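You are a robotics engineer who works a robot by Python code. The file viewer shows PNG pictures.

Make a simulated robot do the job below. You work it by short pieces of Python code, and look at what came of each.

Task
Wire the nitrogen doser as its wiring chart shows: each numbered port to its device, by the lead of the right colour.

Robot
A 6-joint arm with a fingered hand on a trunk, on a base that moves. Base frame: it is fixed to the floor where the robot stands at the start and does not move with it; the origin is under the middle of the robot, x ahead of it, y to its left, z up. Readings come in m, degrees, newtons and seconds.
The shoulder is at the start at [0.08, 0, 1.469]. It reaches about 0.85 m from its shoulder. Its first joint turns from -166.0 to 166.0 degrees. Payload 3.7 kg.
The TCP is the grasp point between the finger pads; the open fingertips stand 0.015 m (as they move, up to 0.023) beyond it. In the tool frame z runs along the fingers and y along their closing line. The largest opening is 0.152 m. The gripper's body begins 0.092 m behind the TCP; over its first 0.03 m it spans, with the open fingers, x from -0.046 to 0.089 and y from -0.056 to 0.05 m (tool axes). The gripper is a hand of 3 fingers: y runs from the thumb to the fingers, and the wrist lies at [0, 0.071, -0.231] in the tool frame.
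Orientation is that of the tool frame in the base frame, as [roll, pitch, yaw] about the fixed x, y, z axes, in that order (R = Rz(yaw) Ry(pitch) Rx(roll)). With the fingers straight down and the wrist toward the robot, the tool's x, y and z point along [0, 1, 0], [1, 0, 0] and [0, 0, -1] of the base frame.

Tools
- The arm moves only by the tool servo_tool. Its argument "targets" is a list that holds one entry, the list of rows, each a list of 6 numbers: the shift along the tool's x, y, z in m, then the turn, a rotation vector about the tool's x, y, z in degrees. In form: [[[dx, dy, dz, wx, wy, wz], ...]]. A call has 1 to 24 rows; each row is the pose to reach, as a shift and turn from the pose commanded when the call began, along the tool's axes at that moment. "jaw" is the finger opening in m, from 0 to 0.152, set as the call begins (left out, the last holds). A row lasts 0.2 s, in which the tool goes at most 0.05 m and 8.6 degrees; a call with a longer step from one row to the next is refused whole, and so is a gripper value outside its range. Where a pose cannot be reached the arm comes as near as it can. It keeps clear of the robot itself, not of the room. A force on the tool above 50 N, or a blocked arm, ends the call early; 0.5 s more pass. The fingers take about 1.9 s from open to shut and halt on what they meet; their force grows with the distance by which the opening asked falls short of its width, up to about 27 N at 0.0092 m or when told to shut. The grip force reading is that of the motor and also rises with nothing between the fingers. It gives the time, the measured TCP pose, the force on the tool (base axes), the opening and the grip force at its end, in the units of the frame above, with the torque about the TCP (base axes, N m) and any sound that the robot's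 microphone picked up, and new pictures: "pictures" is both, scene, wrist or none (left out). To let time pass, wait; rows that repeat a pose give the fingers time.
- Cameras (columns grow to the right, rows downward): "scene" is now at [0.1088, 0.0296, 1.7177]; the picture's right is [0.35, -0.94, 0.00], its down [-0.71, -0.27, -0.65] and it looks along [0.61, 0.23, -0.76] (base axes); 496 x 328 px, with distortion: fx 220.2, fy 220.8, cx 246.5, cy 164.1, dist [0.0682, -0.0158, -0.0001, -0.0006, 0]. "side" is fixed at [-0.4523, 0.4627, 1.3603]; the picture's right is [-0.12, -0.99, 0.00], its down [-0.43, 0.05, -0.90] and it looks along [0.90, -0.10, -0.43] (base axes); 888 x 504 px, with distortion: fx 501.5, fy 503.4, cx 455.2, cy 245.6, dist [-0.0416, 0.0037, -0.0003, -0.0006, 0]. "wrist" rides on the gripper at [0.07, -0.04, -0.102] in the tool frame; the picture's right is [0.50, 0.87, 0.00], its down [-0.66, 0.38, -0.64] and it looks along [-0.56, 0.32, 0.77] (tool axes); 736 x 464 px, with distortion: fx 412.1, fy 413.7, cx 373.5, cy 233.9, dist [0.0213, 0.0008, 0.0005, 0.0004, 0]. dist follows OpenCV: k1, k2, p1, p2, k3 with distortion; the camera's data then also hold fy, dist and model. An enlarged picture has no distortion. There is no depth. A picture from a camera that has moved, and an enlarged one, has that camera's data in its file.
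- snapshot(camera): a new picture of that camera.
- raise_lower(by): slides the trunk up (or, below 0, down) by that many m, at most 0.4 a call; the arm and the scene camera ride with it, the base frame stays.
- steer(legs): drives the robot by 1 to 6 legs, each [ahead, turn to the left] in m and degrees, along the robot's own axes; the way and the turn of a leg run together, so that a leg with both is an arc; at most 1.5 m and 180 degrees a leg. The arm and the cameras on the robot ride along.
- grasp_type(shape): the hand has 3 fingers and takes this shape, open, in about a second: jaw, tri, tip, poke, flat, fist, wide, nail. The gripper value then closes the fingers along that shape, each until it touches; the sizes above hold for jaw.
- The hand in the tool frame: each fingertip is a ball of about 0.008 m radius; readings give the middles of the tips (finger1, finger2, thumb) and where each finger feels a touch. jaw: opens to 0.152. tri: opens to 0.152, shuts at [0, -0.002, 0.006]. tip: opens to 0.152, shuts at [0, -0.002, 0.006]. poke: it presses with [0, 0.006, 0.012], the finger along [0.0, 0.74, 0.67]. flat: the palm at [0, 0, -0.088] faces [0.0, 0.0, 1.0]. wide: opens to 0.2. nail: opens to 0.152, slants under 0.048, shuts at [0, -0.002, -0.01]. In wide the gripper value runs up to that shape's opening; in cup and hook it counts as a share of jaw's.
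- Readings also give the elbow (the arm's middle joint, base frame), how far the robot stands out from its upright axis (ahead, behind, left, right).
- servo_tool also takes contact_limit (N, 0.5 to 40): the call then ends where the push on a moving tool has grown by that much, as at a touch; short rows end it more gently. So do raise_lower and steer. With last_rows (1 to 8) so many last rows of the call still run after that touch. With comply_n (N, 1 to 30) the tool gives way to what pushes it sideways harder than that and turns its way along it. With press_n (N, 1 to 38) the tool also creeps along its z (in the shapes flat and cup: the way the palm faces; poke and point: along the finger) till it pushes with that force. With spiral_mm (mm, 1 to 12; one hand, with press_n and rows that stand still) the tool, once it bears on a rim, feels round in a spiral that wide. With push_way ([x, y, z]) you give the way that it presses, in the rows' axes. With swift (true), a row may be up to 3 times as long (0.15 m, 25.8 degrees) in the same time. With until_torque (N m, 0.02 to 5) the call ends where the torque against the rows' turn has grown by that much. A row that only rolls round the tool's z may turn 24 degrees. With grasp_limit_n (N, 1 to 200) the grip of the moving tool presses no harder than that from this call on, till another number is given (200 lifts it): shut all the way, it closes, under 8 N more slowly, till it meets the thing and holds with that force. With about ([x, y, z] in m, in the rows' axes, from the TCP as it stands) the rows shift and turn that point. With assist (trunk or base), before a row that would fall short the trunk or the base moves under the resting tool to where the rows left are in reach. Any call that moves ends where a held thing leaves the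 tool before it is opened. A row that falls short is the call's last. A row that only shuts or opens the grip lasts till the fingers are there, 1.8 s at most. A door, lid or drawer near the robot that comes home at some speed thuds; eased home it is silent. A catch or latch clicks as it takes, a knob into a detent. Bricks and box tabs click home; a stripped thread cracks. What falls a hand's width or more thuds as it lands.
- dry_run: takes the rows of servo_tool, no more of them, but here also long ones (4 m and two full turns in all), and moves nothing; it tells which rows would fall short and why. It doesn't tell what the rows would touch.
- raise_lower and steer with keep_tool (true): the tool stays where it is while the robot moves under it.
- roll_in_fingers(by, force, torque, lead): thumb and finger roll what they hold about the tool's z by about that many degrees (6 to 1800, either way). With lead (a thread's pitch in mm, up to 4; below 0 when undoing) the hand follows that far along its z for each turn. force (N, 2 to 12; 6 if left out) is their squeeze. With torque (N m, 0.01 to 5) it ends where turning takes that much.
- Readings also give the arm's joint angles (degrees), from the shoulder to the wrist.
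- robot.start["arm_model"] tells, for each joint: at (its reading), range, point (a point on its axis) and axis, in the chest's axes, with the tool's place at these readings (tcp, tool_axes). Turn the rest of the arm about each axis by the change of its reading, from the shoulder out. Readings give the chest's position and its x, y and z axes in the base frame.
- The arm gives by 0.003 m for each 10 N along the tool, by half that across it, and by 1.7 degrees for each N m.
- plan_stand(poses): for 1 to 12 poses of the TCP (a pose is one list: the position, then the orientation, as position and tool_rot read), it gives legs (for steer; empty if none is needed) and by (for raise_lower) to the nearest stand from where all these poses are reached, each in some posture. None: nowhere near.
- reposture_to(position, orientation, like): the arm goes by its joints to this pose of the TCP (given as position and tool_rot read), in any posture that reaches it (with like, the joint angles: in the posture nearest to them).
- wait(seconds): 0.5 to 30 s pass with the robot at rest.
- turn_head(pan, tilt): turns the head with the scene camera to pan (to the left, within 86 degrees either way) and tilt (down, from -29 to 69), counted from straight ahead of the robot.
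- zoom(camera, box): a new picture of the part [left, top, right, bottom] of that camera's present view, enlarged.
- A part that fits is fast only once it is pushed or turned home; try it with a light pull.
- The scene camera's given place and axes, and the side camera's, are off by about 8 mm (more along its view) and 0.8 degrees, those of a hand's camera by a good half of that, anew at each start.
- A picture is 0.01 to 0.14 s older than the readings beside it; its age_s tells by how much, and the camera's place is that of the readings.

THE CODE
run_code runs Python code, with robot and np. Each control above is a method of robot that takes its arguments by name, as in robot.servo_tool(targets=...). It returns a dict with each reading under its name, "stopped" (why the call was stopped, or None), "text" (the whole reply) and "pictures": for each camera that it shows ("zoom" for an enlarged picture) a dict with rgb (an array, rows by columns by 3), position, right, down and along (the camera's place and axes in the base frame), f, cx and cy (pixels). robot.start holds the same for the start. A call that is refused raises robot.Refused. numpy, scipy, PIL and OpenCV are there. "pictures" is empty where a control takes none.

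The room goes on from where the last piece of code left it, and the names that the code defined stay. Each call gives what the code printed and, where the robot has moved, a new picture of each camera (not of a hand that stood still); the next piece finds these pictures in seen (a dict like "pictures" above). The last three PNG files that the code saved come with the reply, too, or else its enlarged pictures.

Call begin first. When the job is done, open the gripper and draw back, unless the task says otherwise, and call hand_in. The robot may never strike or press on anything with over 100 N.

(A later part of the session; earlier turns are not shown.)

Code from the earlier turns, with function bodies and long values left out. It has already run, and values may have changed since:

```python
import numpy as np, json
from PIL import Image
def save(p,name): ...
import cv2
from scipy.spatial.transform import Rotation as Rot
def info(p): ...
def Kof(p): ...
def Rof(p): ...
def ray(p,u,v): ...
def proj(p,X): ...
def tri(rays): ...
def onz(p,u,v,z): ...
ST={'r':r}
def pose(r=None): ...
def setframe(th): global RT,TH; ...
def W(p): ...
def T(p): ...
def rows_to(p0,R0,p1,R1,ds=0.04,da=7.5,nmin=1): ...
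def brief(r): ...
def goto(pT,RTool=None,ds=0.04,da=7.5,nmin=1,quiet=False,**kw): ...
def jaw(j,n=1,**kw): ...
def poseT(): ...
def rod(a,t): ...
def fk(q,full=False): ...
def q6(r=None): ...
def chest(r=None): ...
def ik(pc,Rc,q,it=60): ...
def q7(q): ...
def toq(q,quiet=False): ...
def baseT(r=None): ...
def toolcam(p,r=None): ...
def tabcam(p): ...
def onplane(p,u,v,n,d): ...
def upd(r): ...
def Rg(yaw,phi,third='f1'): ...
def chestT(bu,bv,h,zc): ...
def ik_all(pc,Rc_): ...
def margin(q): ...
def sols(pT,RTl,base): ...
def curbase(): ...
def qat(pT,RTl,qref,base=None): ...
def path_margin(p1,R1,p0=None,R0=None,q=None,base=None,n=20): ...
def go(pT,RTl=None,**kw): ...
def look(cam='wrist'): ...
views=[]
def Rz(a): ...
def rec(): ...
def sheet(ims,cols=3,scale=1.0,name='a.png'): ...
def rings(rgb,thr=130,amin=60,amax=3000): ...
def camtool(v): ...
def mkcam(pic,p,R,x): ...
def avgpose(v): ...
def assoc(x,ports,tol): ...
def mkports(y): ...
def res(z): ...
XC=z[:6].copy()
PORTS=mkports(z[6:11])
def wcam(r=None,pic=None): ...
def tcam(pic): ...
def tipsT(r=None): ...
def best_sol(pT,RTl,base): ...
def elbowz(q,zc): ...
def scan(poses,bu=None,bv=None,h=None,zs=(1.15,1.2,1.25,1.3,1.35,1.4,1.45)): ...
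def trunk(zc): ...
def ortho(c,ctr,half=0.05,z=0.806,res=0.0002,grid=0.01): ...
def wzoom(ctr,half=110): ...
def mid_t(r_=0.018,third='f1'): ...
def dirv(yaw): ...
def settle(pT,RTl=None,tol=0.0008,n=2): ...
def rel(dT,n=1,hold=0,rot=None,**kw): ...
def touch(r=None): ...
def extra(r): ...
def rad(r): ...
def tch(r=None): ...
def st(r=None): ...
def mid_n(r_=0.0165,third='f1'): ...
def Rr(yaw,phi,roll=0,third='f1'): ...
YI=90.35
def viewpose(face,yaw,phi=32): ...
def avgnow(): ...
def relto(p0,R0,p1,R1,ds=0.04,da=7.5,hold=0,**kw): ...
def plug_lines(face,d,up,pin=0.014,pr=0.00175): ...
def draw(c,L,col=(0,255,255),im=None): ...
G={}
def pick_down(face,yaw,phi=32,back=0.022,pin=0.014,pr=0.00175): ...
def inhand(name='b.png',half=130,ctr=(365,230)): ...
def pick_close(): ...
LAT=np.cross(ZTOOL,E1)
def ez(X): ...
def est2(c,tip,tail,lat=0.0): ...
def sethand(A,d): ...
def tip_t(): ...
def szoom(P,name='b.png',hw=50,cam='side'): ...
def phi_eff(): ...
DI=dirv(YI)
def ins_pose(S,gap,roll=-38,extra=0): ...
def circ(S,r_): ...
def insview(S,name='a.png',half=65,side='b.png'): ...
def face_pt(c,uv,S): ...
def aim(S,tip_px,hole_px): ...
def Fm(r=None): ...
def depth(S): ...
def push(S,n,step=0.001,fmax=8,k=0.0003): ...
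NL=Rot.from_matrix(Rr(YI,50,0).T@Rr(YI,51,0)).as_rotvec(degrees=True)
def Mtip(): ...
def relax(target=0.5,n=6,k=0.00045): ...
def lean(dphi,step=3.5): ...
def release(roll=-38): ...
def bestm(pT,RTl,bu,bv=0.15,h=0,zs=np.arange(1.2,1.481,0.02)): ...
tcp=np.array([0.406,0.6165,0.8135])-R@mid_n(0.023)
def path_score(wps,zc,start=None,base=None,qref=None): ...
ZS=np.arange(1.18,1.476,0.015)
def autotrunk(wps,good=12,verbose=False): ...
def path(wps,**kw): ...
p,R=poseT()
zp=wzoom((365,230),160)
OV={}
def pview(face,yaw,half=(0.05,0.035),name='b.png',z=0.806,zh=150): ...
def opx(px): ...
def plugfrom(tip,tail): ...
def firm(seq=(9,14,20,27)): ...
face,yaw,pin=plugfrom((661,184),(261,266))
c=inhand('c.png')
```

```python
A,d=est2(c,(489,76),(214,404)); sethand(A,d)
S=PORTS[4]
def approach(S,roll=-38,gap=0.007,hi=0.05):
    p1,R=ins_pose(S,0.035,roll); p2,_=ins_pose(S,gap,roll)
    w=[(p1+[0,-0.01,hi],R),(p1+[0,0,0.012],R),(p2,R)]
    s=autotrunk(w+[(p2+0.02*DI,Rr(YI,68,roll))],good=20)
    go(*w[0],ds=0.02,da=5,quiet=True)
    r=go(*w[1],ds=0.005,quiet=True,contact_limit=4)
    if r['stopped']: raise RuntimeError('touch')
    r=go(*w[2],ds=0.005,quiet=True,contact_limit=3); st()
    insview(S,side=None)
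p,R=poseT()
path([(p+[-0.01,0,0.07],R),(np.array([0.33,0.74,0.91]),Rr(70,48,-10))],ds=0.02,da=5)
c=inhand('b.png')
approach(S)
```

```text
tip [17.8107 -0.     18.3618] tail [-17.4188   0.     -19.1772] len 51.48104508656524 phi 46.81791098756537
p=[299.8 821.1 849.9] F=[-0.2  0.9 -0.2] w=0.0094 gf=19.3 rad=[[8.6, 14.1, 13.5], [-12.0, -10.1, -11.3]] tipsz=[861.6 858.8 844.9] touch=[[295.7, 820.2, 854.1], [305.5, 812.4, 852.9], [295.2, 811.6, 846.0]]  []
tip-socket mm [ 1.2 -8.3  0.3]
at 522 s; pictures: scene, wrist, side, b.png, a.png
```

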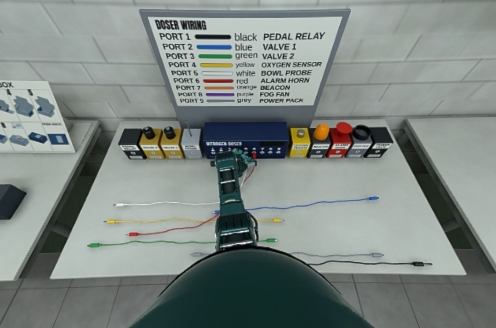

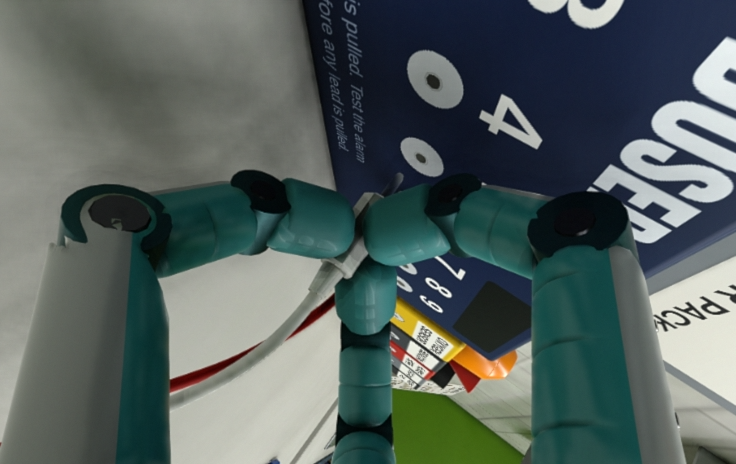

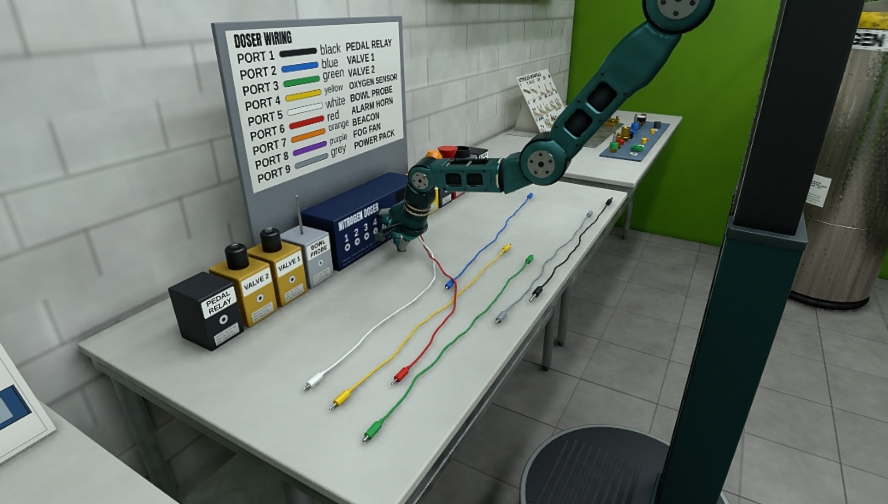

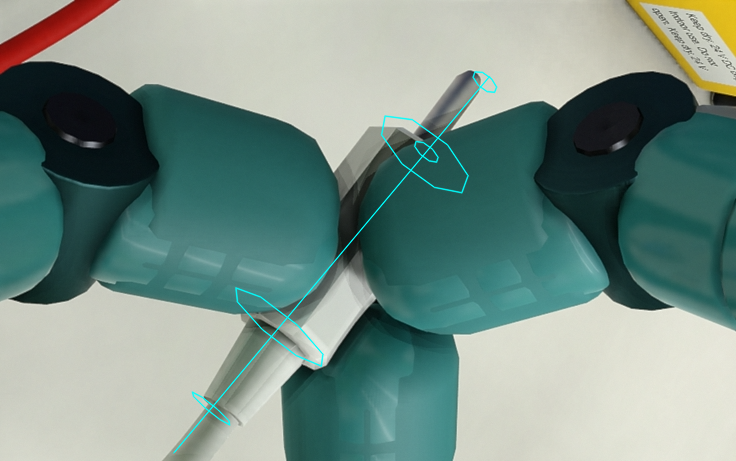

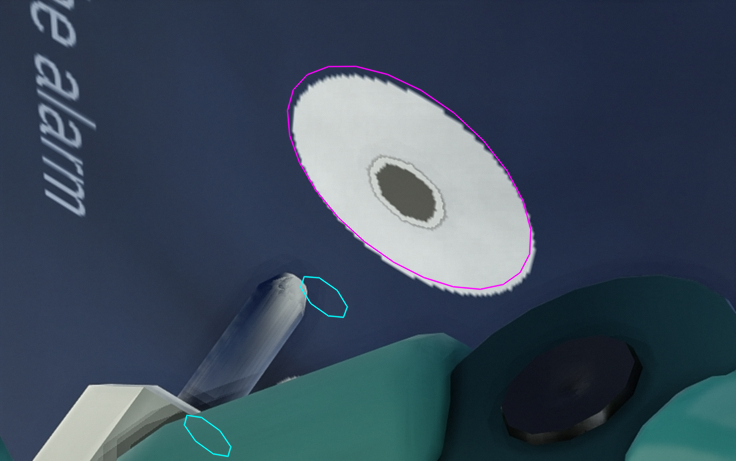

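```python
def aim2(S,tip_px,hole_px,roll=-38,gap=0.003,adv=0.008):
    p,R=avgnow()
    A=onplane(G['ct'],*tip_px,LAT,G.get('lat',0.0))
    old=tip_t(); piv=old-(G['pin']+G['back'])*G['d_t']; d=(A-piv)/np.linalg.norm(A-piv); sethand(A,d)
    H=face_pt(G['cz'],hole_px,S); G['H']=H
    print('hole',(H*1000).round(1),'tip->hole',((H-(p+R@A))*1000).round(1),'phi',phi_eff().round(1))
    R1=Rr(YI,phi_eff(),roll); relto(p,R,H-gap*DI-R1@A,R1,hold=1)
    r=rel(adv*DI,n=int(adv/0.0005),contact_limit=1.8); r=upd(robot.wait(seconds=0.5)); print('F',Fm().round(1),'depth',(depth(S)*1000).round(1))
    insview(S,side=None)
aim2(S,(293,280),(407,192))
```

```text
hole [299.6 853.9 849.2] tip->hole [-2.5  8.1  2.8] phi 52.9
F [ 0.9 -0.4  0.3] depth 4.3
tip-socket mm [1.2 3.8 0.5]
at 528 s; pictures: scene, wrist, side, a.png
```

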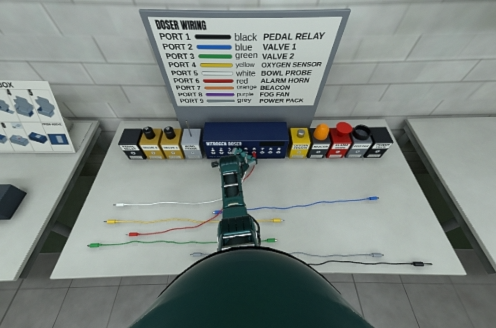

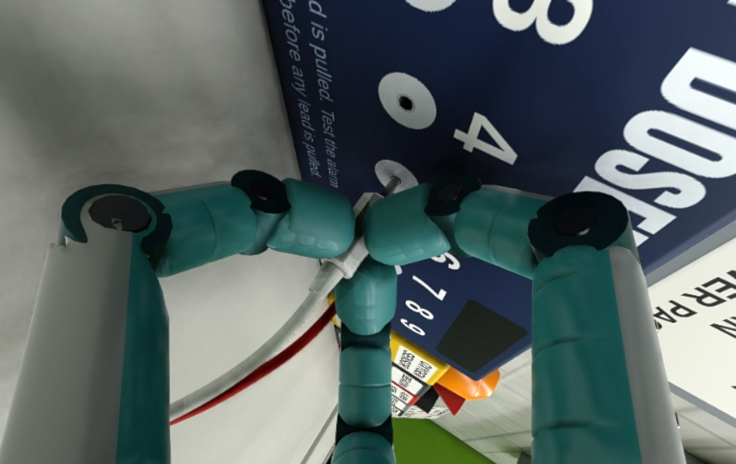

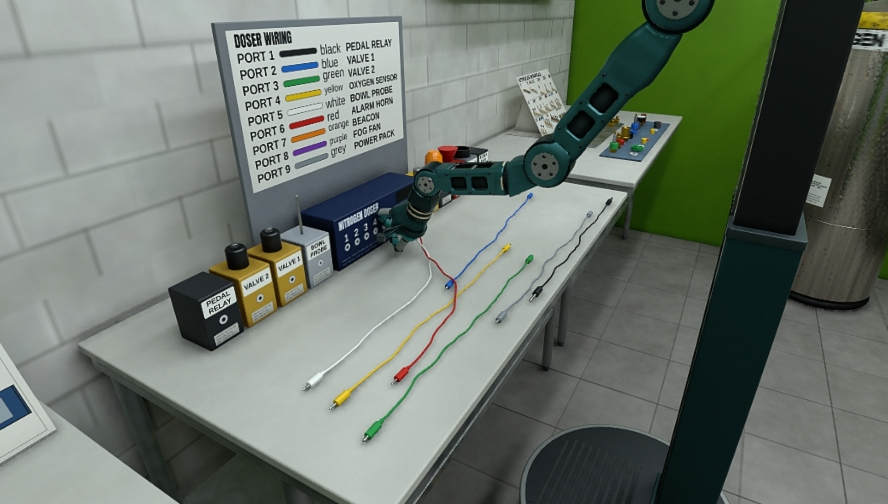

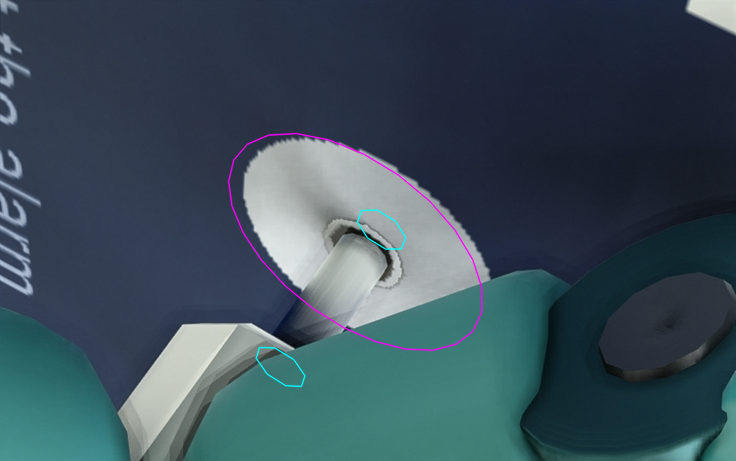

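```python
def heard(r): return [e for e in extra(r) if 'heard' in e]
def push(S,n,step=0.001,fmax=8,k=0.0003,dmax=1,mmax=9,verbose=True):
    log=[];res=None
    for i in range(n):
        F=Fm(); lat=F-DI*(F@DI); lat=np.where(np.abs(lat)<0.5,0,lat)
        r=rel(step*DI+np.clip(k*lat,-0.0007,0.0007),hold=3); F=Fm(); M=np.linalg.norm(Mtip()[[0,2]])
        log.append(f"d{depth(S)*1000:.1f} F{F.round(1)} M{M:.2f} {' '.join(heard(r))}{r['stopped'] or ''}")
        if heard(r): res='heard';break
        if r['stopped']: res='stop';break
        if -F@DI>fmax: res='force';break
        if depth(S)>dmax: res='depth';break
        if M>mmax: res='moment';break
    if verbose: print(' | '.join(log)); 
    print('push ->',res); return res
def lean(dphi,step=3.5,fwd=0.0):
    n=int(np.ceil(abs(dphi)/step)); piv=G['face_t']-G['back']*G['d_t']; log=[]
    for i in range(n):
        w=NL*dphi/n; Q=Rot.from_rotvec(w,degrees=True).as_matrix(); sh=piv-Q@piv+fwd*G['d_t']
        rows=[list(map(float,np.r_[sh,w]*s)) for s in (0.5,1,1,1,1)]
        r=upd(robot.servo_tool(targets=[rows]))
        G['face_t']=piv+Q.T@(G['face_t']-piv); G['d_t']=Q.T@G['d_t']; G['up_t']=Q.T@G['up_t']
        log.append(f"F{Fm().round(1)} {' '.join(heard(r))}{r['stopped'] or ''}")
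        if r['stopped'] or np.abs(Fm()[[0,2]]).max()>7: break
    print('lean',' | '.join(log),'phi',phi_eff().round(1))
push(S,10,fmax=10,dmax=G['pin']-0.0062,mmax=0.12)
lean(66-phi_eff())
res=push(S,16,fmax=17,k=0.00012)
insview(S,side=None)
```

```text
d4.7 F[ 1.1 -1.5  0.3] M0.02  | d5.4 F[ 1.9 -2.   0.4] M0.01  | d4.5 F[ 1.  -2.9  0.6] M0.01  | d4.8 F[ 0.8 -3.6  0.7] M0.04  | d7.3 F[ 0.6 -2.9  0.3] M0.03 
push -> depth
lean F[ 0.2 -0.9 -2. ]  | F[ 0.8 -1.  -2.3]  | F[-0.2 -0.9 -1.5]  | F[ 0.9 -0.9 -1.6]  phi 66.0
d7.6 F[ 0.9 -1.2 -1.8] M0.02  | d8.5 F[ 1.9 -2.5 -0.6] M0.03  | d8.8 F[ 0.9 -4.  -0.4] M0.03  | d9.2 F[ 1.3 -5.5 -0.2] M0.01  | d9.1 F[ 0.5 -6.  -0.2] M0.02  | d10.3 F[ 0.7 -8.6  0.2] M0.04  | d10.5 F[ 0.4 -8.8  0. ] M0.04  | d10.9 F[ -0.1 -10.5  -0.1] M0.06  | d11.1 F[  0.4 -11.6   0.5] M0.04  | d11.2 F[ -1.  -12.5   1. ] M0.07  | d14.1 F[ -0.2 -12.2   0.8] M0.01  | d14.3 F[  0.2 -11.4   0.3] M0.04  | d14.1 F[ -0.4 -12.7   0.6] M0.11  | d14.7 F[ -1.2 -11.1   0.9] M0.12  | d17.8 F[ -1.3 -11.6   0.1] M0.11 heard: snap
push -> heard
tip-socket mm [ 2.5 16.6 -0.8]
at 561 s; pictures: scene, wrist, side, a.png
```

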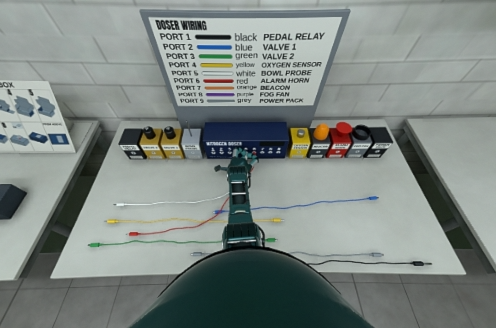

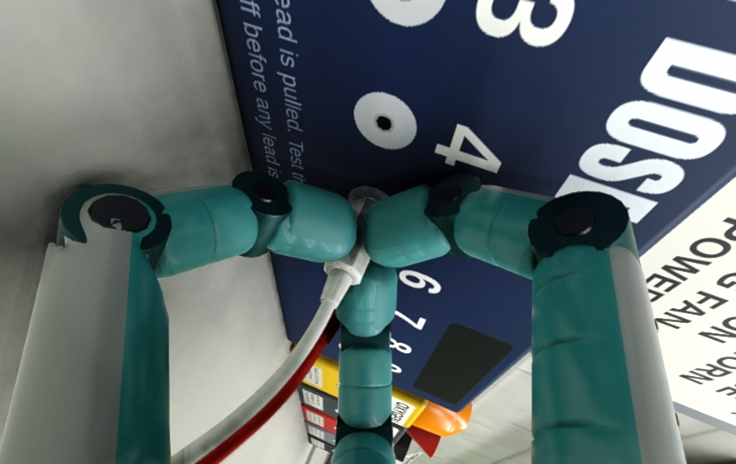

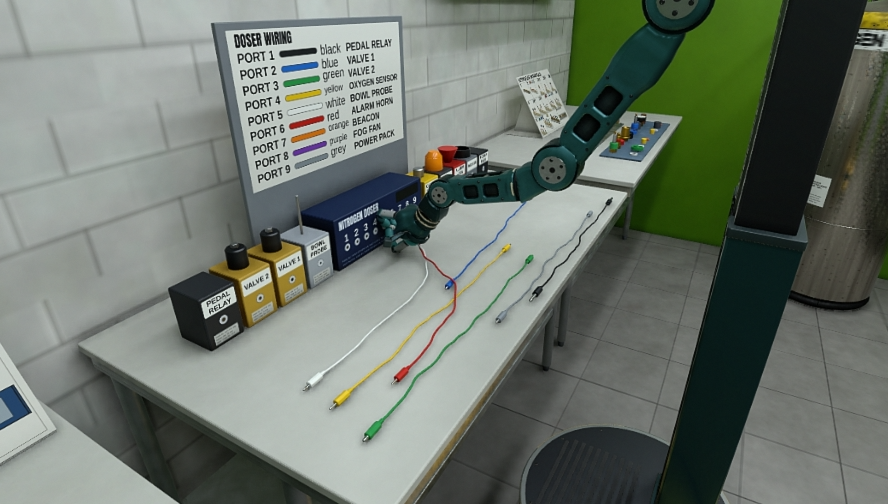

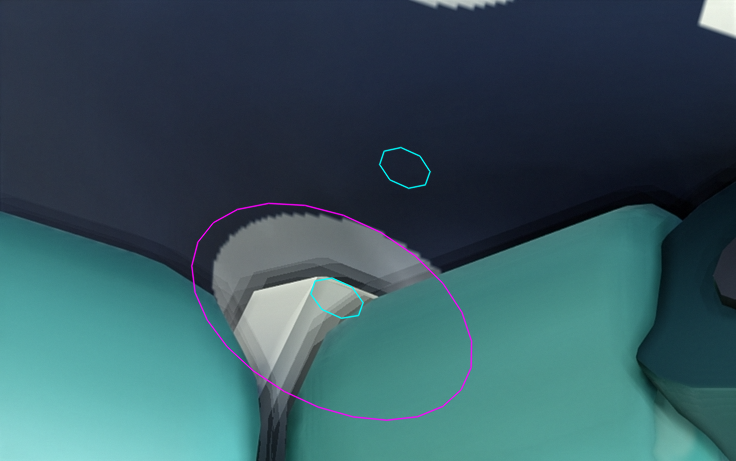

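```python
def finish(roll=-38):
    relax(target=0.0)
    release(roll)
    r=rel([0,-0.02,0.04],n=2)
    zp=wzoom(proj(wcam(look()),S)[0],120); save(zp,'a.png')
finish()
rays=[]
for i,uv in [(0,(488,435)),(1,(545,358)),(3,(440,452)),(4,(548,335)),(6,(126,197))]:
    v=views[i]; k=np.linalg.norm(v['rg'][:,:2]-uv,axis=1).argmin(); rays.append(ray(mkcam(v['pic'],*avgpose(v),XC),*v['rg'][k,:2]))
print(tri(rays))
v=views[4]; c=mkcam(v['pic'],*avgpose(v),XC)
for uv in [(548,396),(549,447)]:
    k=np.linalg.norm(v['rg'][:,:2]-uv,axis=1).argmin(); print(face_pt(c,v['rg'][k,:2],PORTS[8]))
szoom(S,'b.png',hw=74)
```

```text
relaxed F [ 0.9 -1.1 -0.5] M [ 0.02  0.02 -0.02] d 16.7
p=[298.9 842.6 850.8] F=[ 0.1 -0.7  0. ] w=0.0186 gf=0.2 rad=[[15.8, 17.0, 16.8], [-11.1, -9.4, -10.1]] tipsz=[865.4 857.5 839. ] touch=[[273.6, 852.1, 883.3], [335.4, 825.4, 855.3], None]  []
p=[298.9 838.2 851.2] F=[0.2 0.1 0.3] w=0.0188 gf=0.1 rad=[[17.9, 17.0, 16.8], [-10.2, -9.4, -10.1]] tipsz=[867.7 857.9 839.5] touch=None  []
p=[290.5 824.1 860.7] F=[-0.4  0.6  0.3] w=0.0263 gf=0.0 rad=[[22.0, 21.7, 20.7], [-10.4, -9.5, -10.4]] tipsz=[880.2 867.6 845.6] touch=None  []
p=[278.7 814.5 895.1] F=[ 0.2  0.  -0.6] w=0.0263 gf=0.1 rad=[[22.0, 21.7, 20.7], [-10.4, -9.5, -10.4]] tipsz=[914.6 902.  880. ] touch=None  []
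(array([0.5319, 0.8549, 0.849 ]), [0.0006907467968017708, 0.0002254571998871189, 0.0005336249402977729, 0.0009983630713229455, 0.00029132144779313876])
[0.6167 0.8558 0.8477]
[0.7008 0.8563 0.8476]
at 576 s; pictures: scene, wrist, side, a.png, b.png
```

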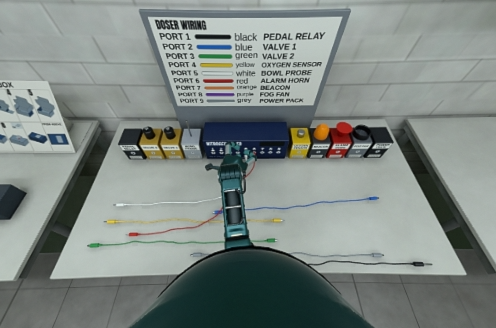

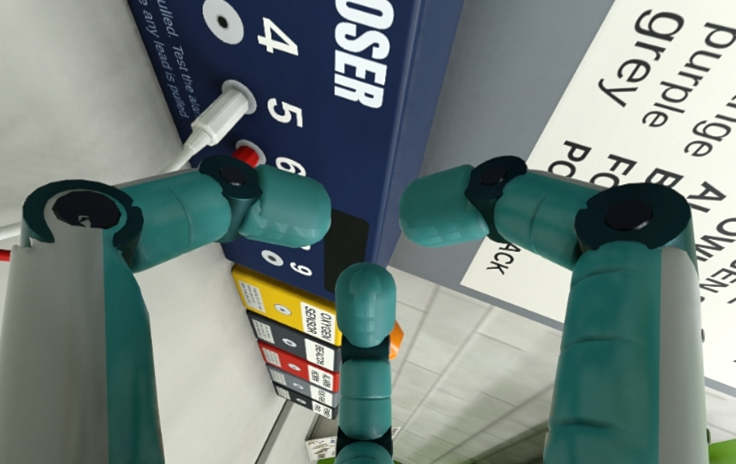

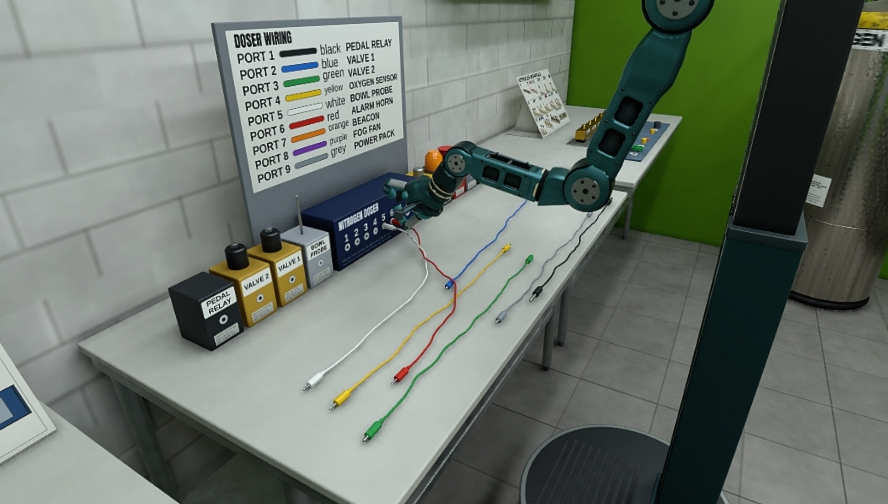

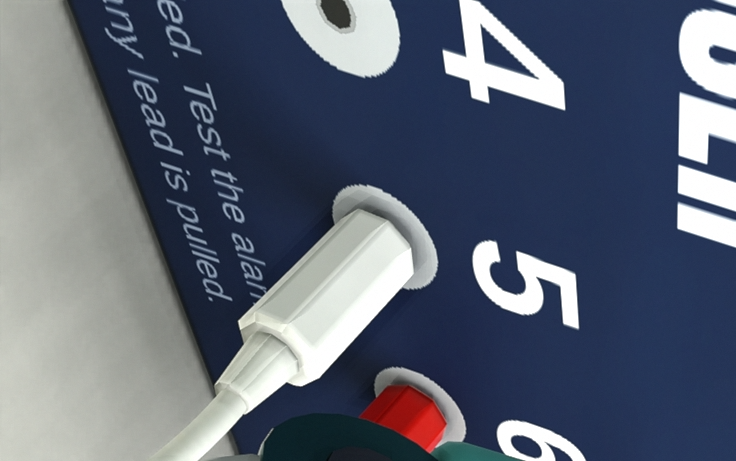

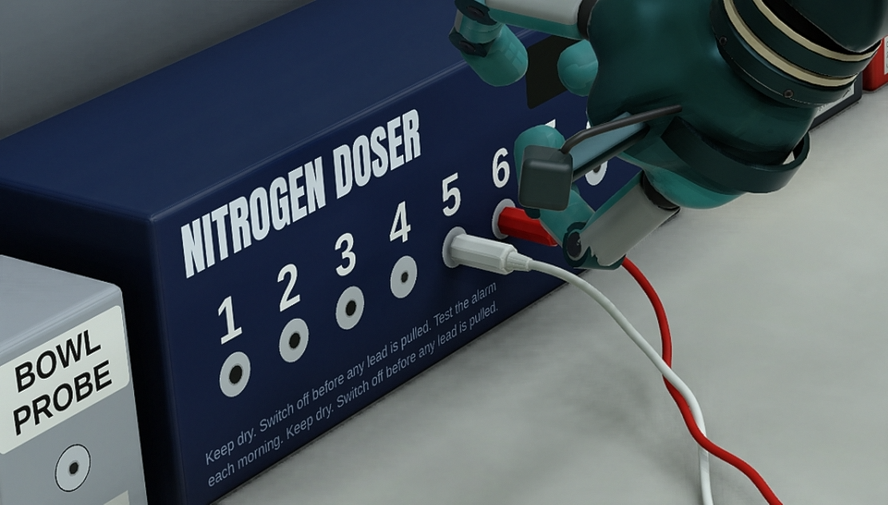

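```python
SOCK={'oxygen':np.array([0.5319,0.8552,0.849]),'horn':np.array([0.7008,0.8563,0.849]),'power':np.array([0.870,0.8573,0.849])}
face=np.array([0.435,0.564,0]); yaw=0
path([(np.array([0.36,0.72,0.94]),Rr(70,48,-10)),(np.array([0.42,0.62,0.91]),Rg(10,34)),viewpose(face,yaw)])
r=jaw(0.028,n=2)
cz=pview(face,yaw,half=(0.05,0.06),zh=220)
```

```text
at 582 s; pictures: scene, wrist, side, b.png
```

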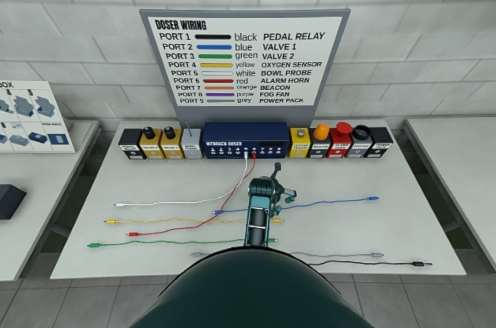

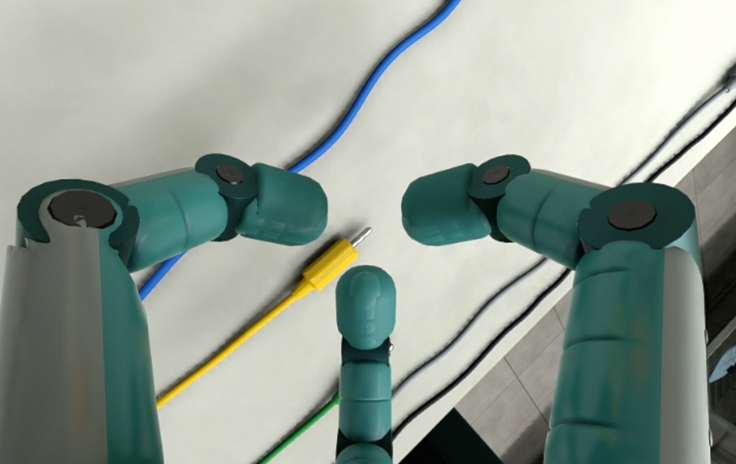

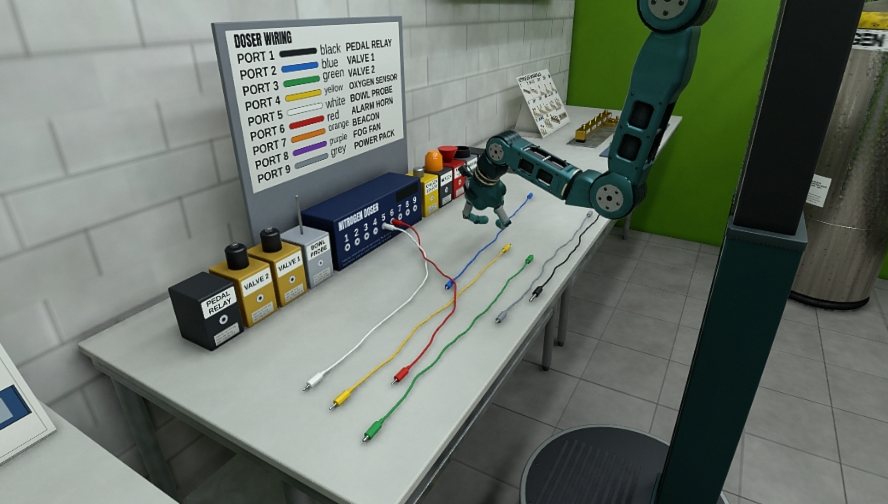

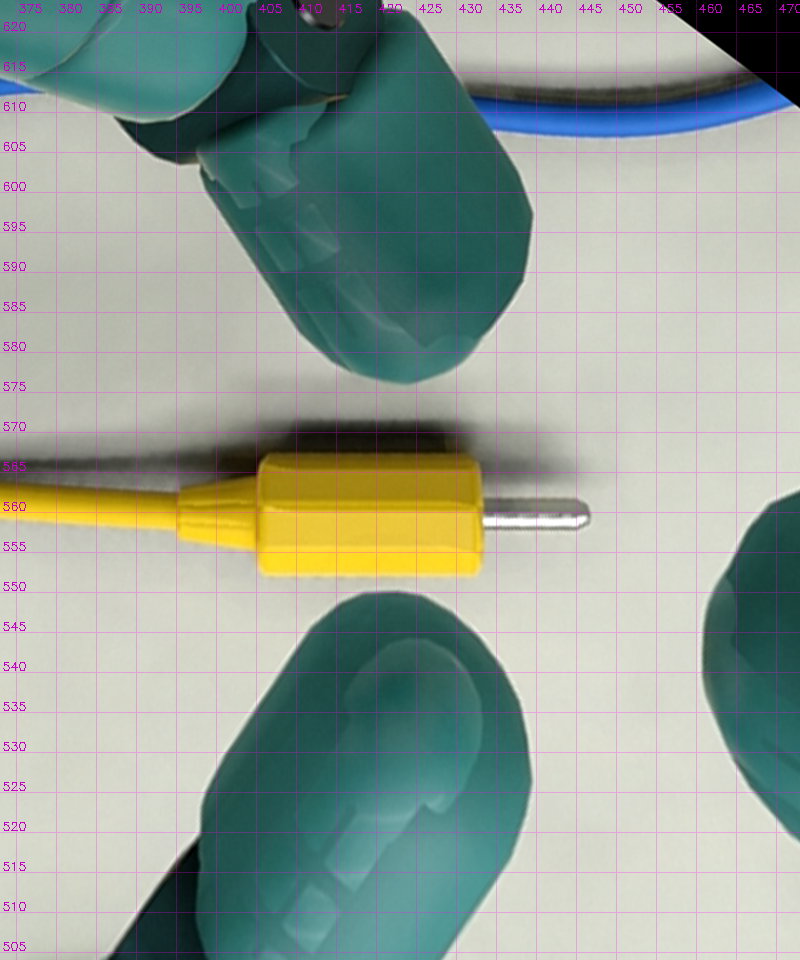

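```python
face,yaw,pin=plugfrom((590,515),(179,513))
def do_pick(face,yaw,pin,pr=0.00175,back=0.022):
    z0=curbase()[0][2]
    autotrunk([(np.array([face[0],face[1],0.80]),Rg(yaw,32))],good=5)
    if abs(curbase()[0][2]-z0)>0.005: look()
    pick_down(face,yaw,pin=pin,pr=pr,back=back)
    pick_close()
    t=ST['r'].get('touch')
    if not t or t[1] is None or t[2] is None: raise RuntimeError('no hold')
    firm()
do_pick(face,yaw,pin)
p,R=poseT()
path([(p+[0.01,0,0.04],R),(np.array([0.52,0.64,0.88]),Rr(35,45,0)),(np.array([0.55,0.76,0.885]),Rr(80,50,-25))],ds=0.02,da=5); st()
c=inhand('c.png')
```

```text
face [0.4334 0.5597 0.    ] yaw -0.2788093784447046 pin 0.0133756082689052
p=[422.  559.1 807.2] F=[ 0.4 -0.3  3.9] w=0.0278 gf=0.0 rad=[[22.0, 21.2, 21.5], [-10.4, -9.6, -9.6]] tipsz=[827.6 809.9 810. ] touch=[None, [395.2, 521.3, 800.4], [394.4, 598.6, 799.7]]  []
planned face [0.4334 0.5597] centred face [0.4326 0.5591] tips z [0.8276 0.8099 0.81  ]
p=[421.1 560.1 805.2] F=[-0.9 -0.9  5.9] w=0.012 gf=4.9 rad=[[10.1, 14.8, 13.6], [-12.5, -9.9, -10.4]] tipsz=[821.2 809.6 810.6] touch=[[422.2, 560.2, 812.0], [411.2, 554.5, 805.1], [411.5, 565.6, 805.9]]  []
p=[422.3 557.6 820. ] F=[ 0.4 -0.1 -0.5] w=0.0113 gf=3.2 rad=[[11.8, 14.8, 13.6], [-11.0, -9.9, -10.4]] tipsz=[835.6 824.4 825.4] touch=[[425.1, 556.6, 826.8], [412.6, 551.1, 820.0], [411.5, 564.0, 821.8]]  []
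p=[423.6 560.8 821.5] F=[-0.1 -0.1 -0.2] w=0.0098 gf=19.1 rad=[[8.5, 13.7, 13.6], [-11.9, -10.0, -10.4]] tipsz=[836.1 826.4 826.9] touch=[[423.3, 560.6, 827.2], [414.9, 555.3, 822.6], [415.0, 566.4, 823.6]]  []
p=[551.3 761.  884.5] F=[-0.5  0.  -1.3] w=0.0098 gf=18.6 rad=[[9.6, 13.9, 12.9], [-11.3, -10.6, -11.3]] tipsz=[898.1 891.1 881.8] touch=[[548.9, 760.5, 889.9], [555.8, 751.6, 885.5], [545.4, 753.3, 881.3]]  []
at 601 s; pictures: scene, wrist, side, a.png, b.png, c.png
```

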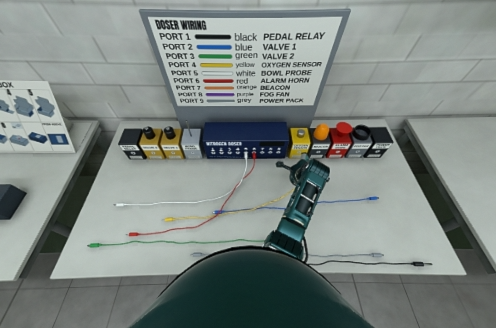

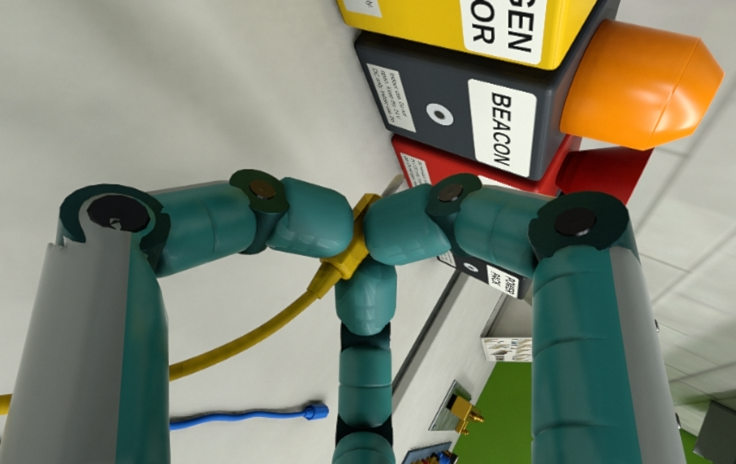

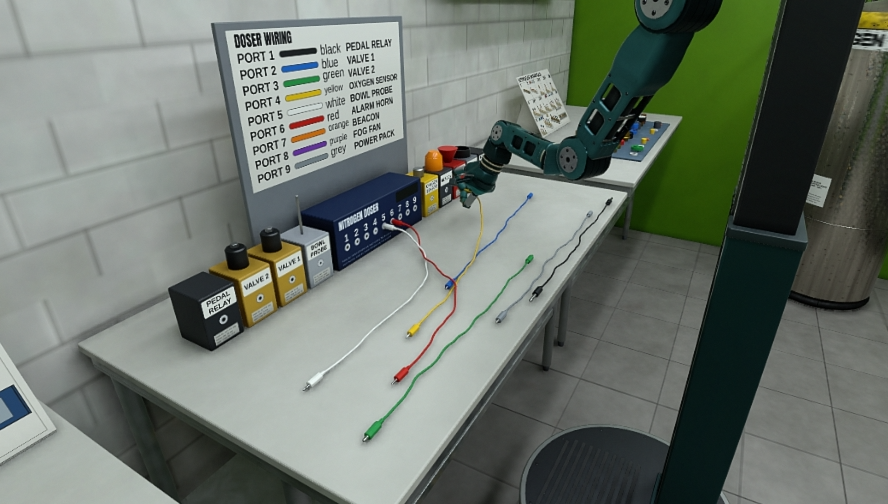

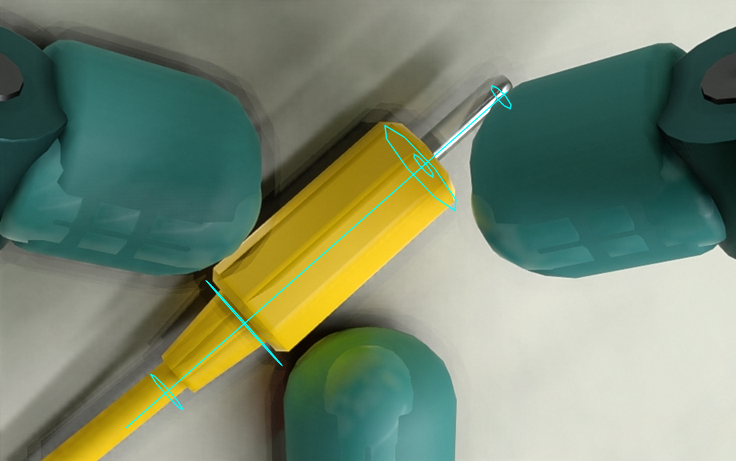

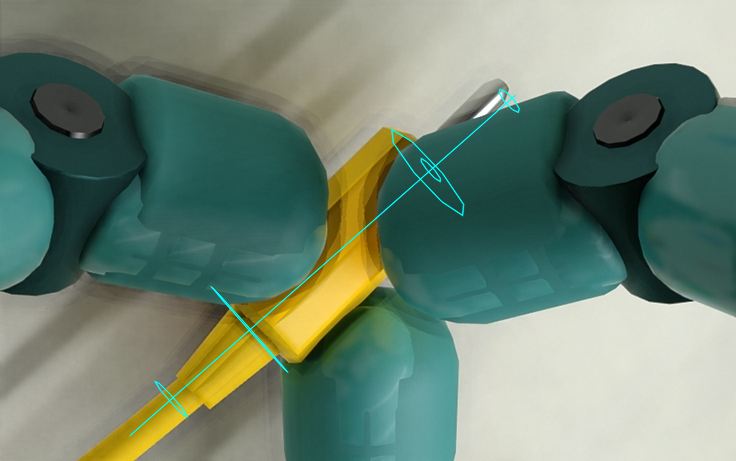

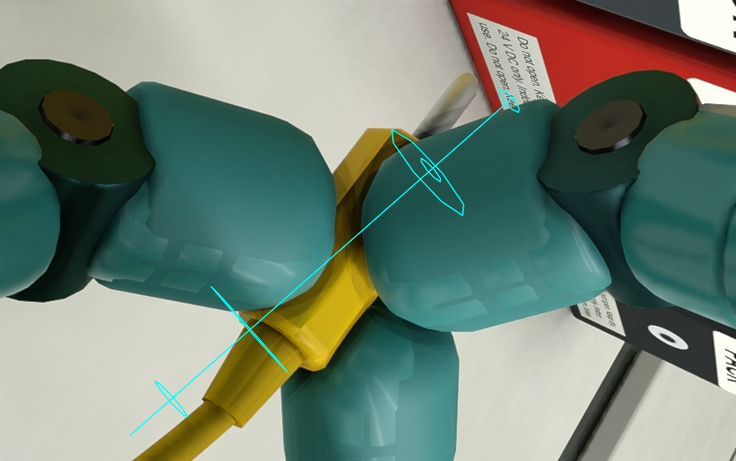

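```python
A,d=est2(c,(472,74),(222,413)); sethand(A,d)
S=SOCK['oxygen']; approach(S,hi=0.03)
```

```text
tip [15.5966 -0.     20.5855] tail [-16.1058  -0.     -21.0258] len 52.31200098504359 phi 52.69737944123528
p=[533.6 820.  847.9] F=[ 0.5 -0.1  0.2] w=0.0097 gf=18.9 rad=[[9.6, 13.9, 12.9], [-11.3, -10.6, -11.3]] tipsz=[859.8 856.1 842.3] touch=[[530.7, 818.4, 852.3], [539.6, 811.2, 849.9], [530.0, 810.0, 843.0]]  []
tip-socket mm [ 2.2 -9.5 -1.4]
at 608 s; pictures: scene, wrist, side, a.png
```

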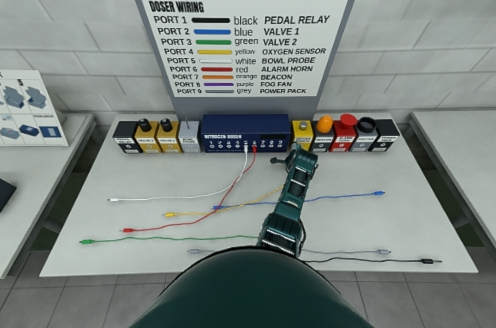

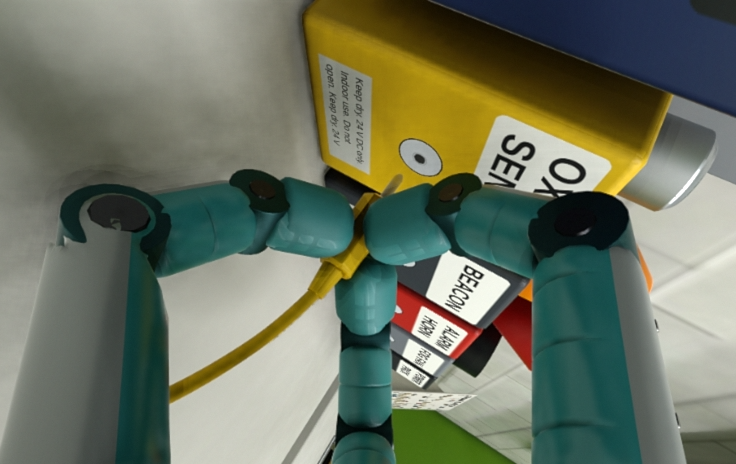

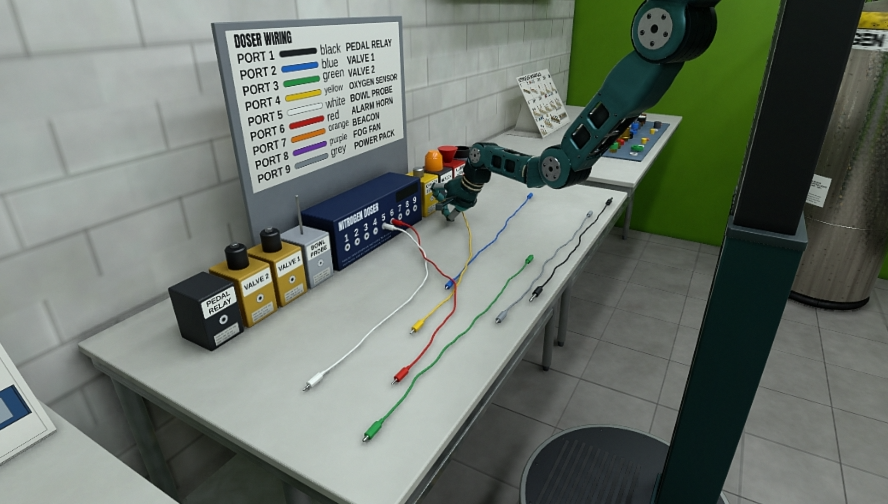

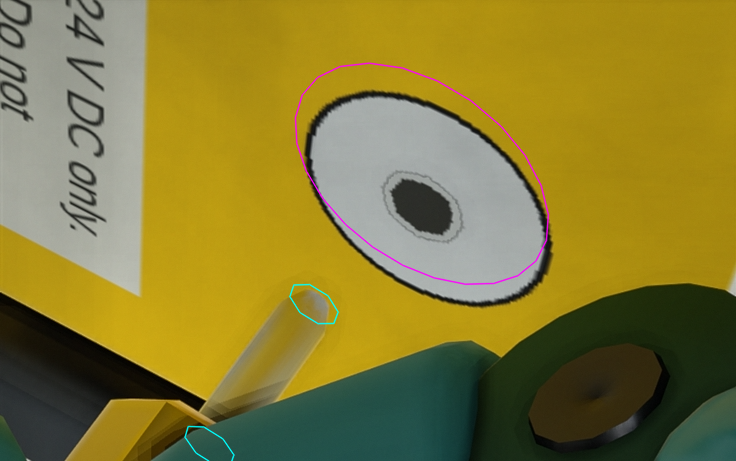

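```python
aim2(S,(317,296),(423,206))
```

```text
hole [534.3 855.2 849.6] tip->hole [0.1 9.8 2.1] phi 53.0
F [ 0.6 -1.8  0.1] depth 6.1
tip-socket mm [3.1 5.1 0.8]
at 614 s; pictures: scene, wrist, side, a.png
```

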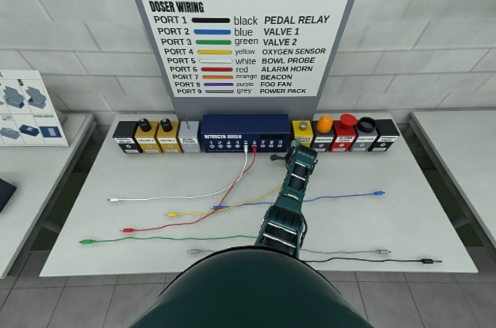

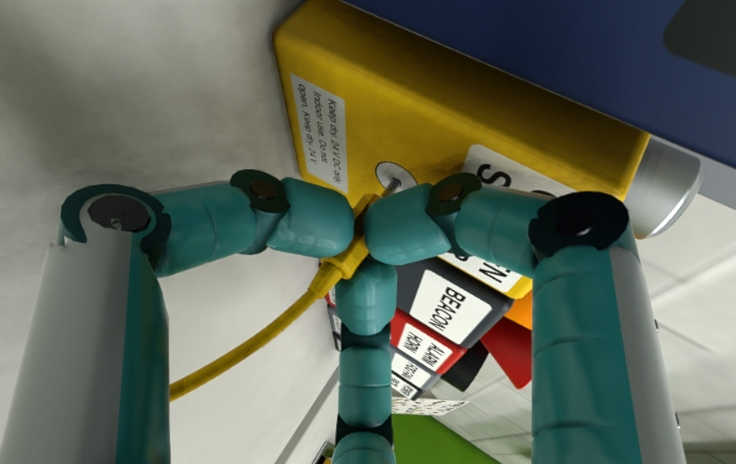

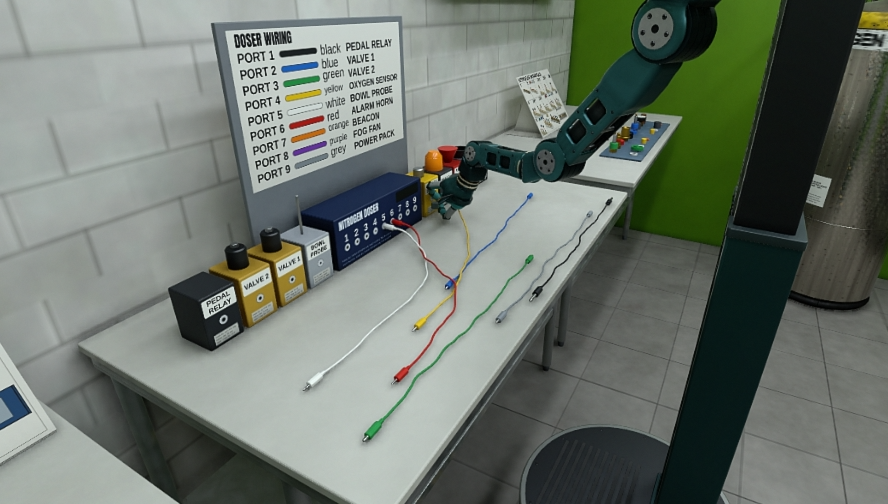

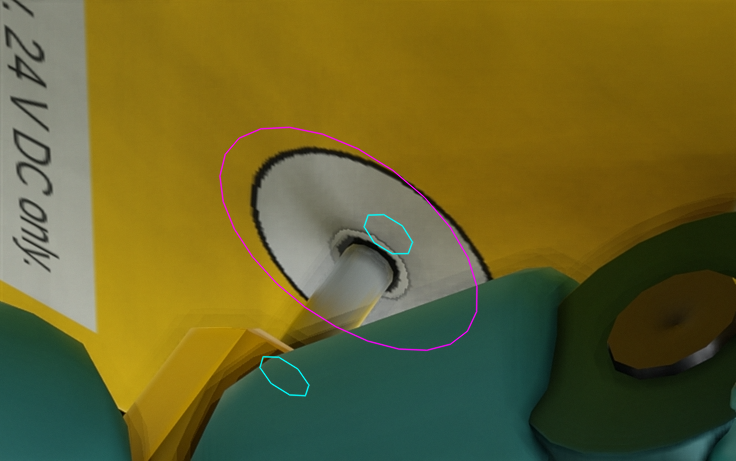

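```python
def seat(S,phi=67,roll=-38,fmax=17):
    push(S,10,fmax=10,dmax=G['pin']-0.0058,mmax=0.12)
    lean(phi-phi_eff())
    res=push(S,22,fmax=fmax,k=0.00012)
    if res=='heard' and 'snap' in ' '.join(heard(ST['r'])):
        finish(roll)
    else:
        insview(S,side=None)
    return res
seat(S)
```

```text
d5.5 F[ 0.4 -2.7  0.3] M0.03  | d6.1 F[ 0.2 -3.5  0.1] M0.03  | d7.1 F[ 0.1 -4.1 -0. ] M0.02  | d8.8 F[ 0.2 -3.  -0. ] M0.05 
push -> depth
lean F[ 0.6 -3.3 -0.9]  | F[ 0.7 -1.1 -0.7]  | F[ 1.8 -0.9 -1.7]  | F[ 1.9 -1.  -1. ]  | F[ 2.7 -0.8 -1.7]  phi 67.0
d9.7 F[ 1.7 -2.5 -0.9] M0.04  | d9.8 F[ 2.1 -4.5 -1.5] M0.02  | d10.1 F[ 1.4 -5.7 -0.8] M0.04  | d10.4 F[ 1.1 -6.1 -0.1] M0.03  | d11.0 F[ 0.9 -7.5 -0.7] M0.03  | d11.6 F[ 0.7 -8.8 -0.3] M0.03  | d12.4 F[ 0.4 -9.7  0.3] M0.01  | d12.8 F[  0.5 -11.1   0.3] M0.02  | d14.8 F[  0.1 -10.5   0.5] M0.00 heard: snap
push -> heard
relaxed F [-0.1 -0.5  0.2] M [-0.01 -0.01 -0.04] d 14.6
p=[533.2 843.9 851.3] F=[-0.2 -0.6  0.4] w=0.019 gf=0.1 rad=[[17.1, 17.2, 18.3], [-10.5, -10.9, -9.8]] tipsz=[866.6 857.8 837.9] touch=None  []
p=[533.6 836.7 851.1] F=[1.3 0.8 0. ] w=0.0185 gf=0.1 rad=[[17.3, 19.3, 18.3], [-10.0, -10.5, -9.8]] tipsz=[866.9 857.7 837.7] touch=None  []
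p=[525.6 823.8 860.6] F=[-0.5  0.8  0. ] w=0.0262 gf=0.1 rad=[[21.6, 22.1, 21.4], [-9.8, -9.0, -9.9]] tipsz=[879.4 867.4 844.5] touch=None  []
p=[513.9 812.5 896.1] F=[-0.5  0.7  0.8] w=0.0262 gf=0.1 rad=[[21.6, 22.1, 21.4], [-9.8, -9.0, -9.9]] tipsz=[914.9 902.9 880. ] touch=None  []
at 649 s; pictures: scene, wrist, side, a.png
```

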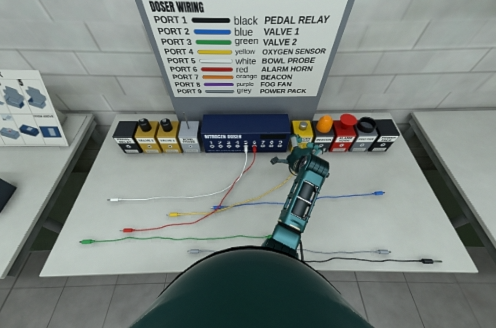

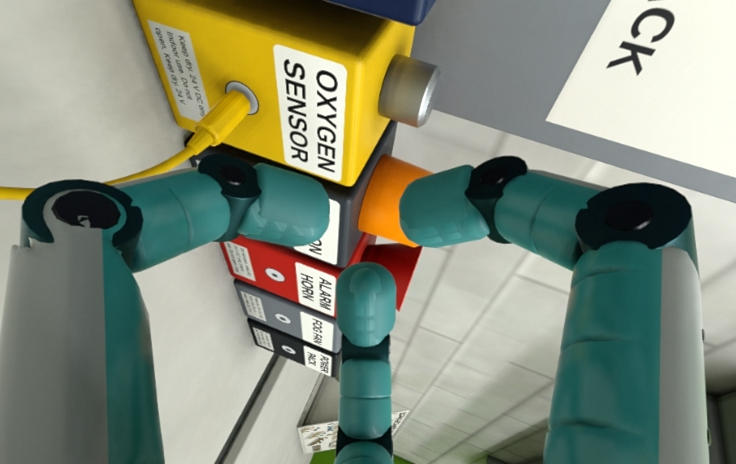

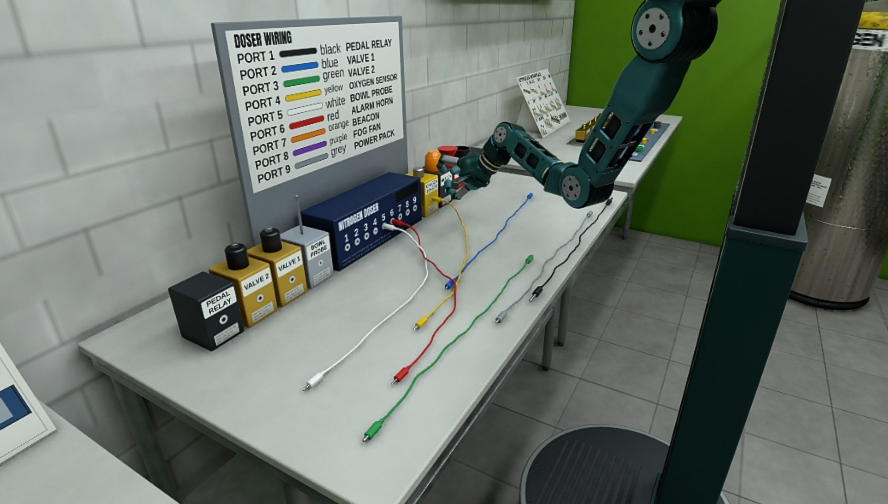

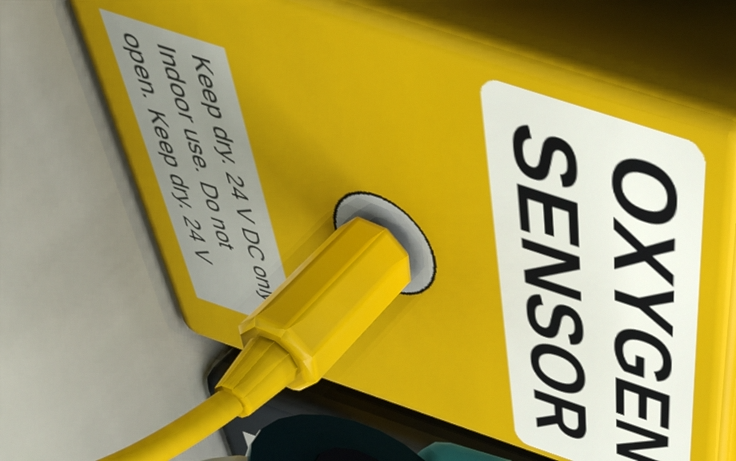

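```python
def tmap(ctr=(0.35,0.63),half=(0.70,0.26),name='a.png',pan=0,tilt=58):
    r=upd(robot.turn_head(pan=pan,tilt=tilt)); c=tabcam(r['pictures']['scene'])
    ims=[];U=[]
    # tiles of enlarged pictures
    out=None
    c0=c; res=0.001
    out=ortho(c0,ctr,half,res=res,grid=0,z=0.803)
    for cu in np.arange(ctr[0]-half[0]+0.2,ctr[0]+half[0],0.34):
        uv=proj(c0,[[cu-0.22,ctr[1]-half[1],0.8],[cu+0.22,ctr[1]-half[1],0.8],[cu-0.22,ctr[1]+half[1],0.8],[cu+0.22,ctr[1]+half[1],0.8]])
        b=[max(0,uv[:,0].min()),max(0,uv[:,1].min()),min(495,uv[:,0].max()),min(327,uv[:,1].max())]
        if b[2]-b[0]<30: continue
        z_=tabcam(robot.zoom(camera='scene',box=[float(x) for x in b])['pictures']['zoom'])
        o=ortho(z_,ctr,half,res=res,grid=0,z=0.803); m=cv2.erode((o.sum(2)>0).astype(np.uint8),np.ones((7,7),np.uint8))>0
        out[m]=o[m]
    for g in np.arange(np.ceil((ctr[0]-half[0])*10),(ctr[0]+half[0])*10)/10:
        i=int(round((g-ctr[0]+half[0])/res)); out[::4,min(i,out.shape[1]-1)]=(255,0,255); cv2.putText(out,f'{g:.1f}',(i+2,out.shape[0]-4),0,0.45,(200,0,200),1)
    for g in np.arange(np.ceil((ctr[1]-half[1])*10),(ctr[1]+half[1])*10)/10:
        i=int(round((ctr[1]+half[1]-g)/res)); out[min(i,out.shape[0]-1),::4]=(255,0,255); cv2.putText(out,f'{g:.1f}',(2,i-2),0,0.45,(200,0,200),1)
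    Image.fromarray(out).save(name)
path([(np.array([0.62,0.72,0.97]),Rr(80,50,-10))])
tmap()
```

```text
at 654 s; pictures: scene, wrist, side, a.png
```

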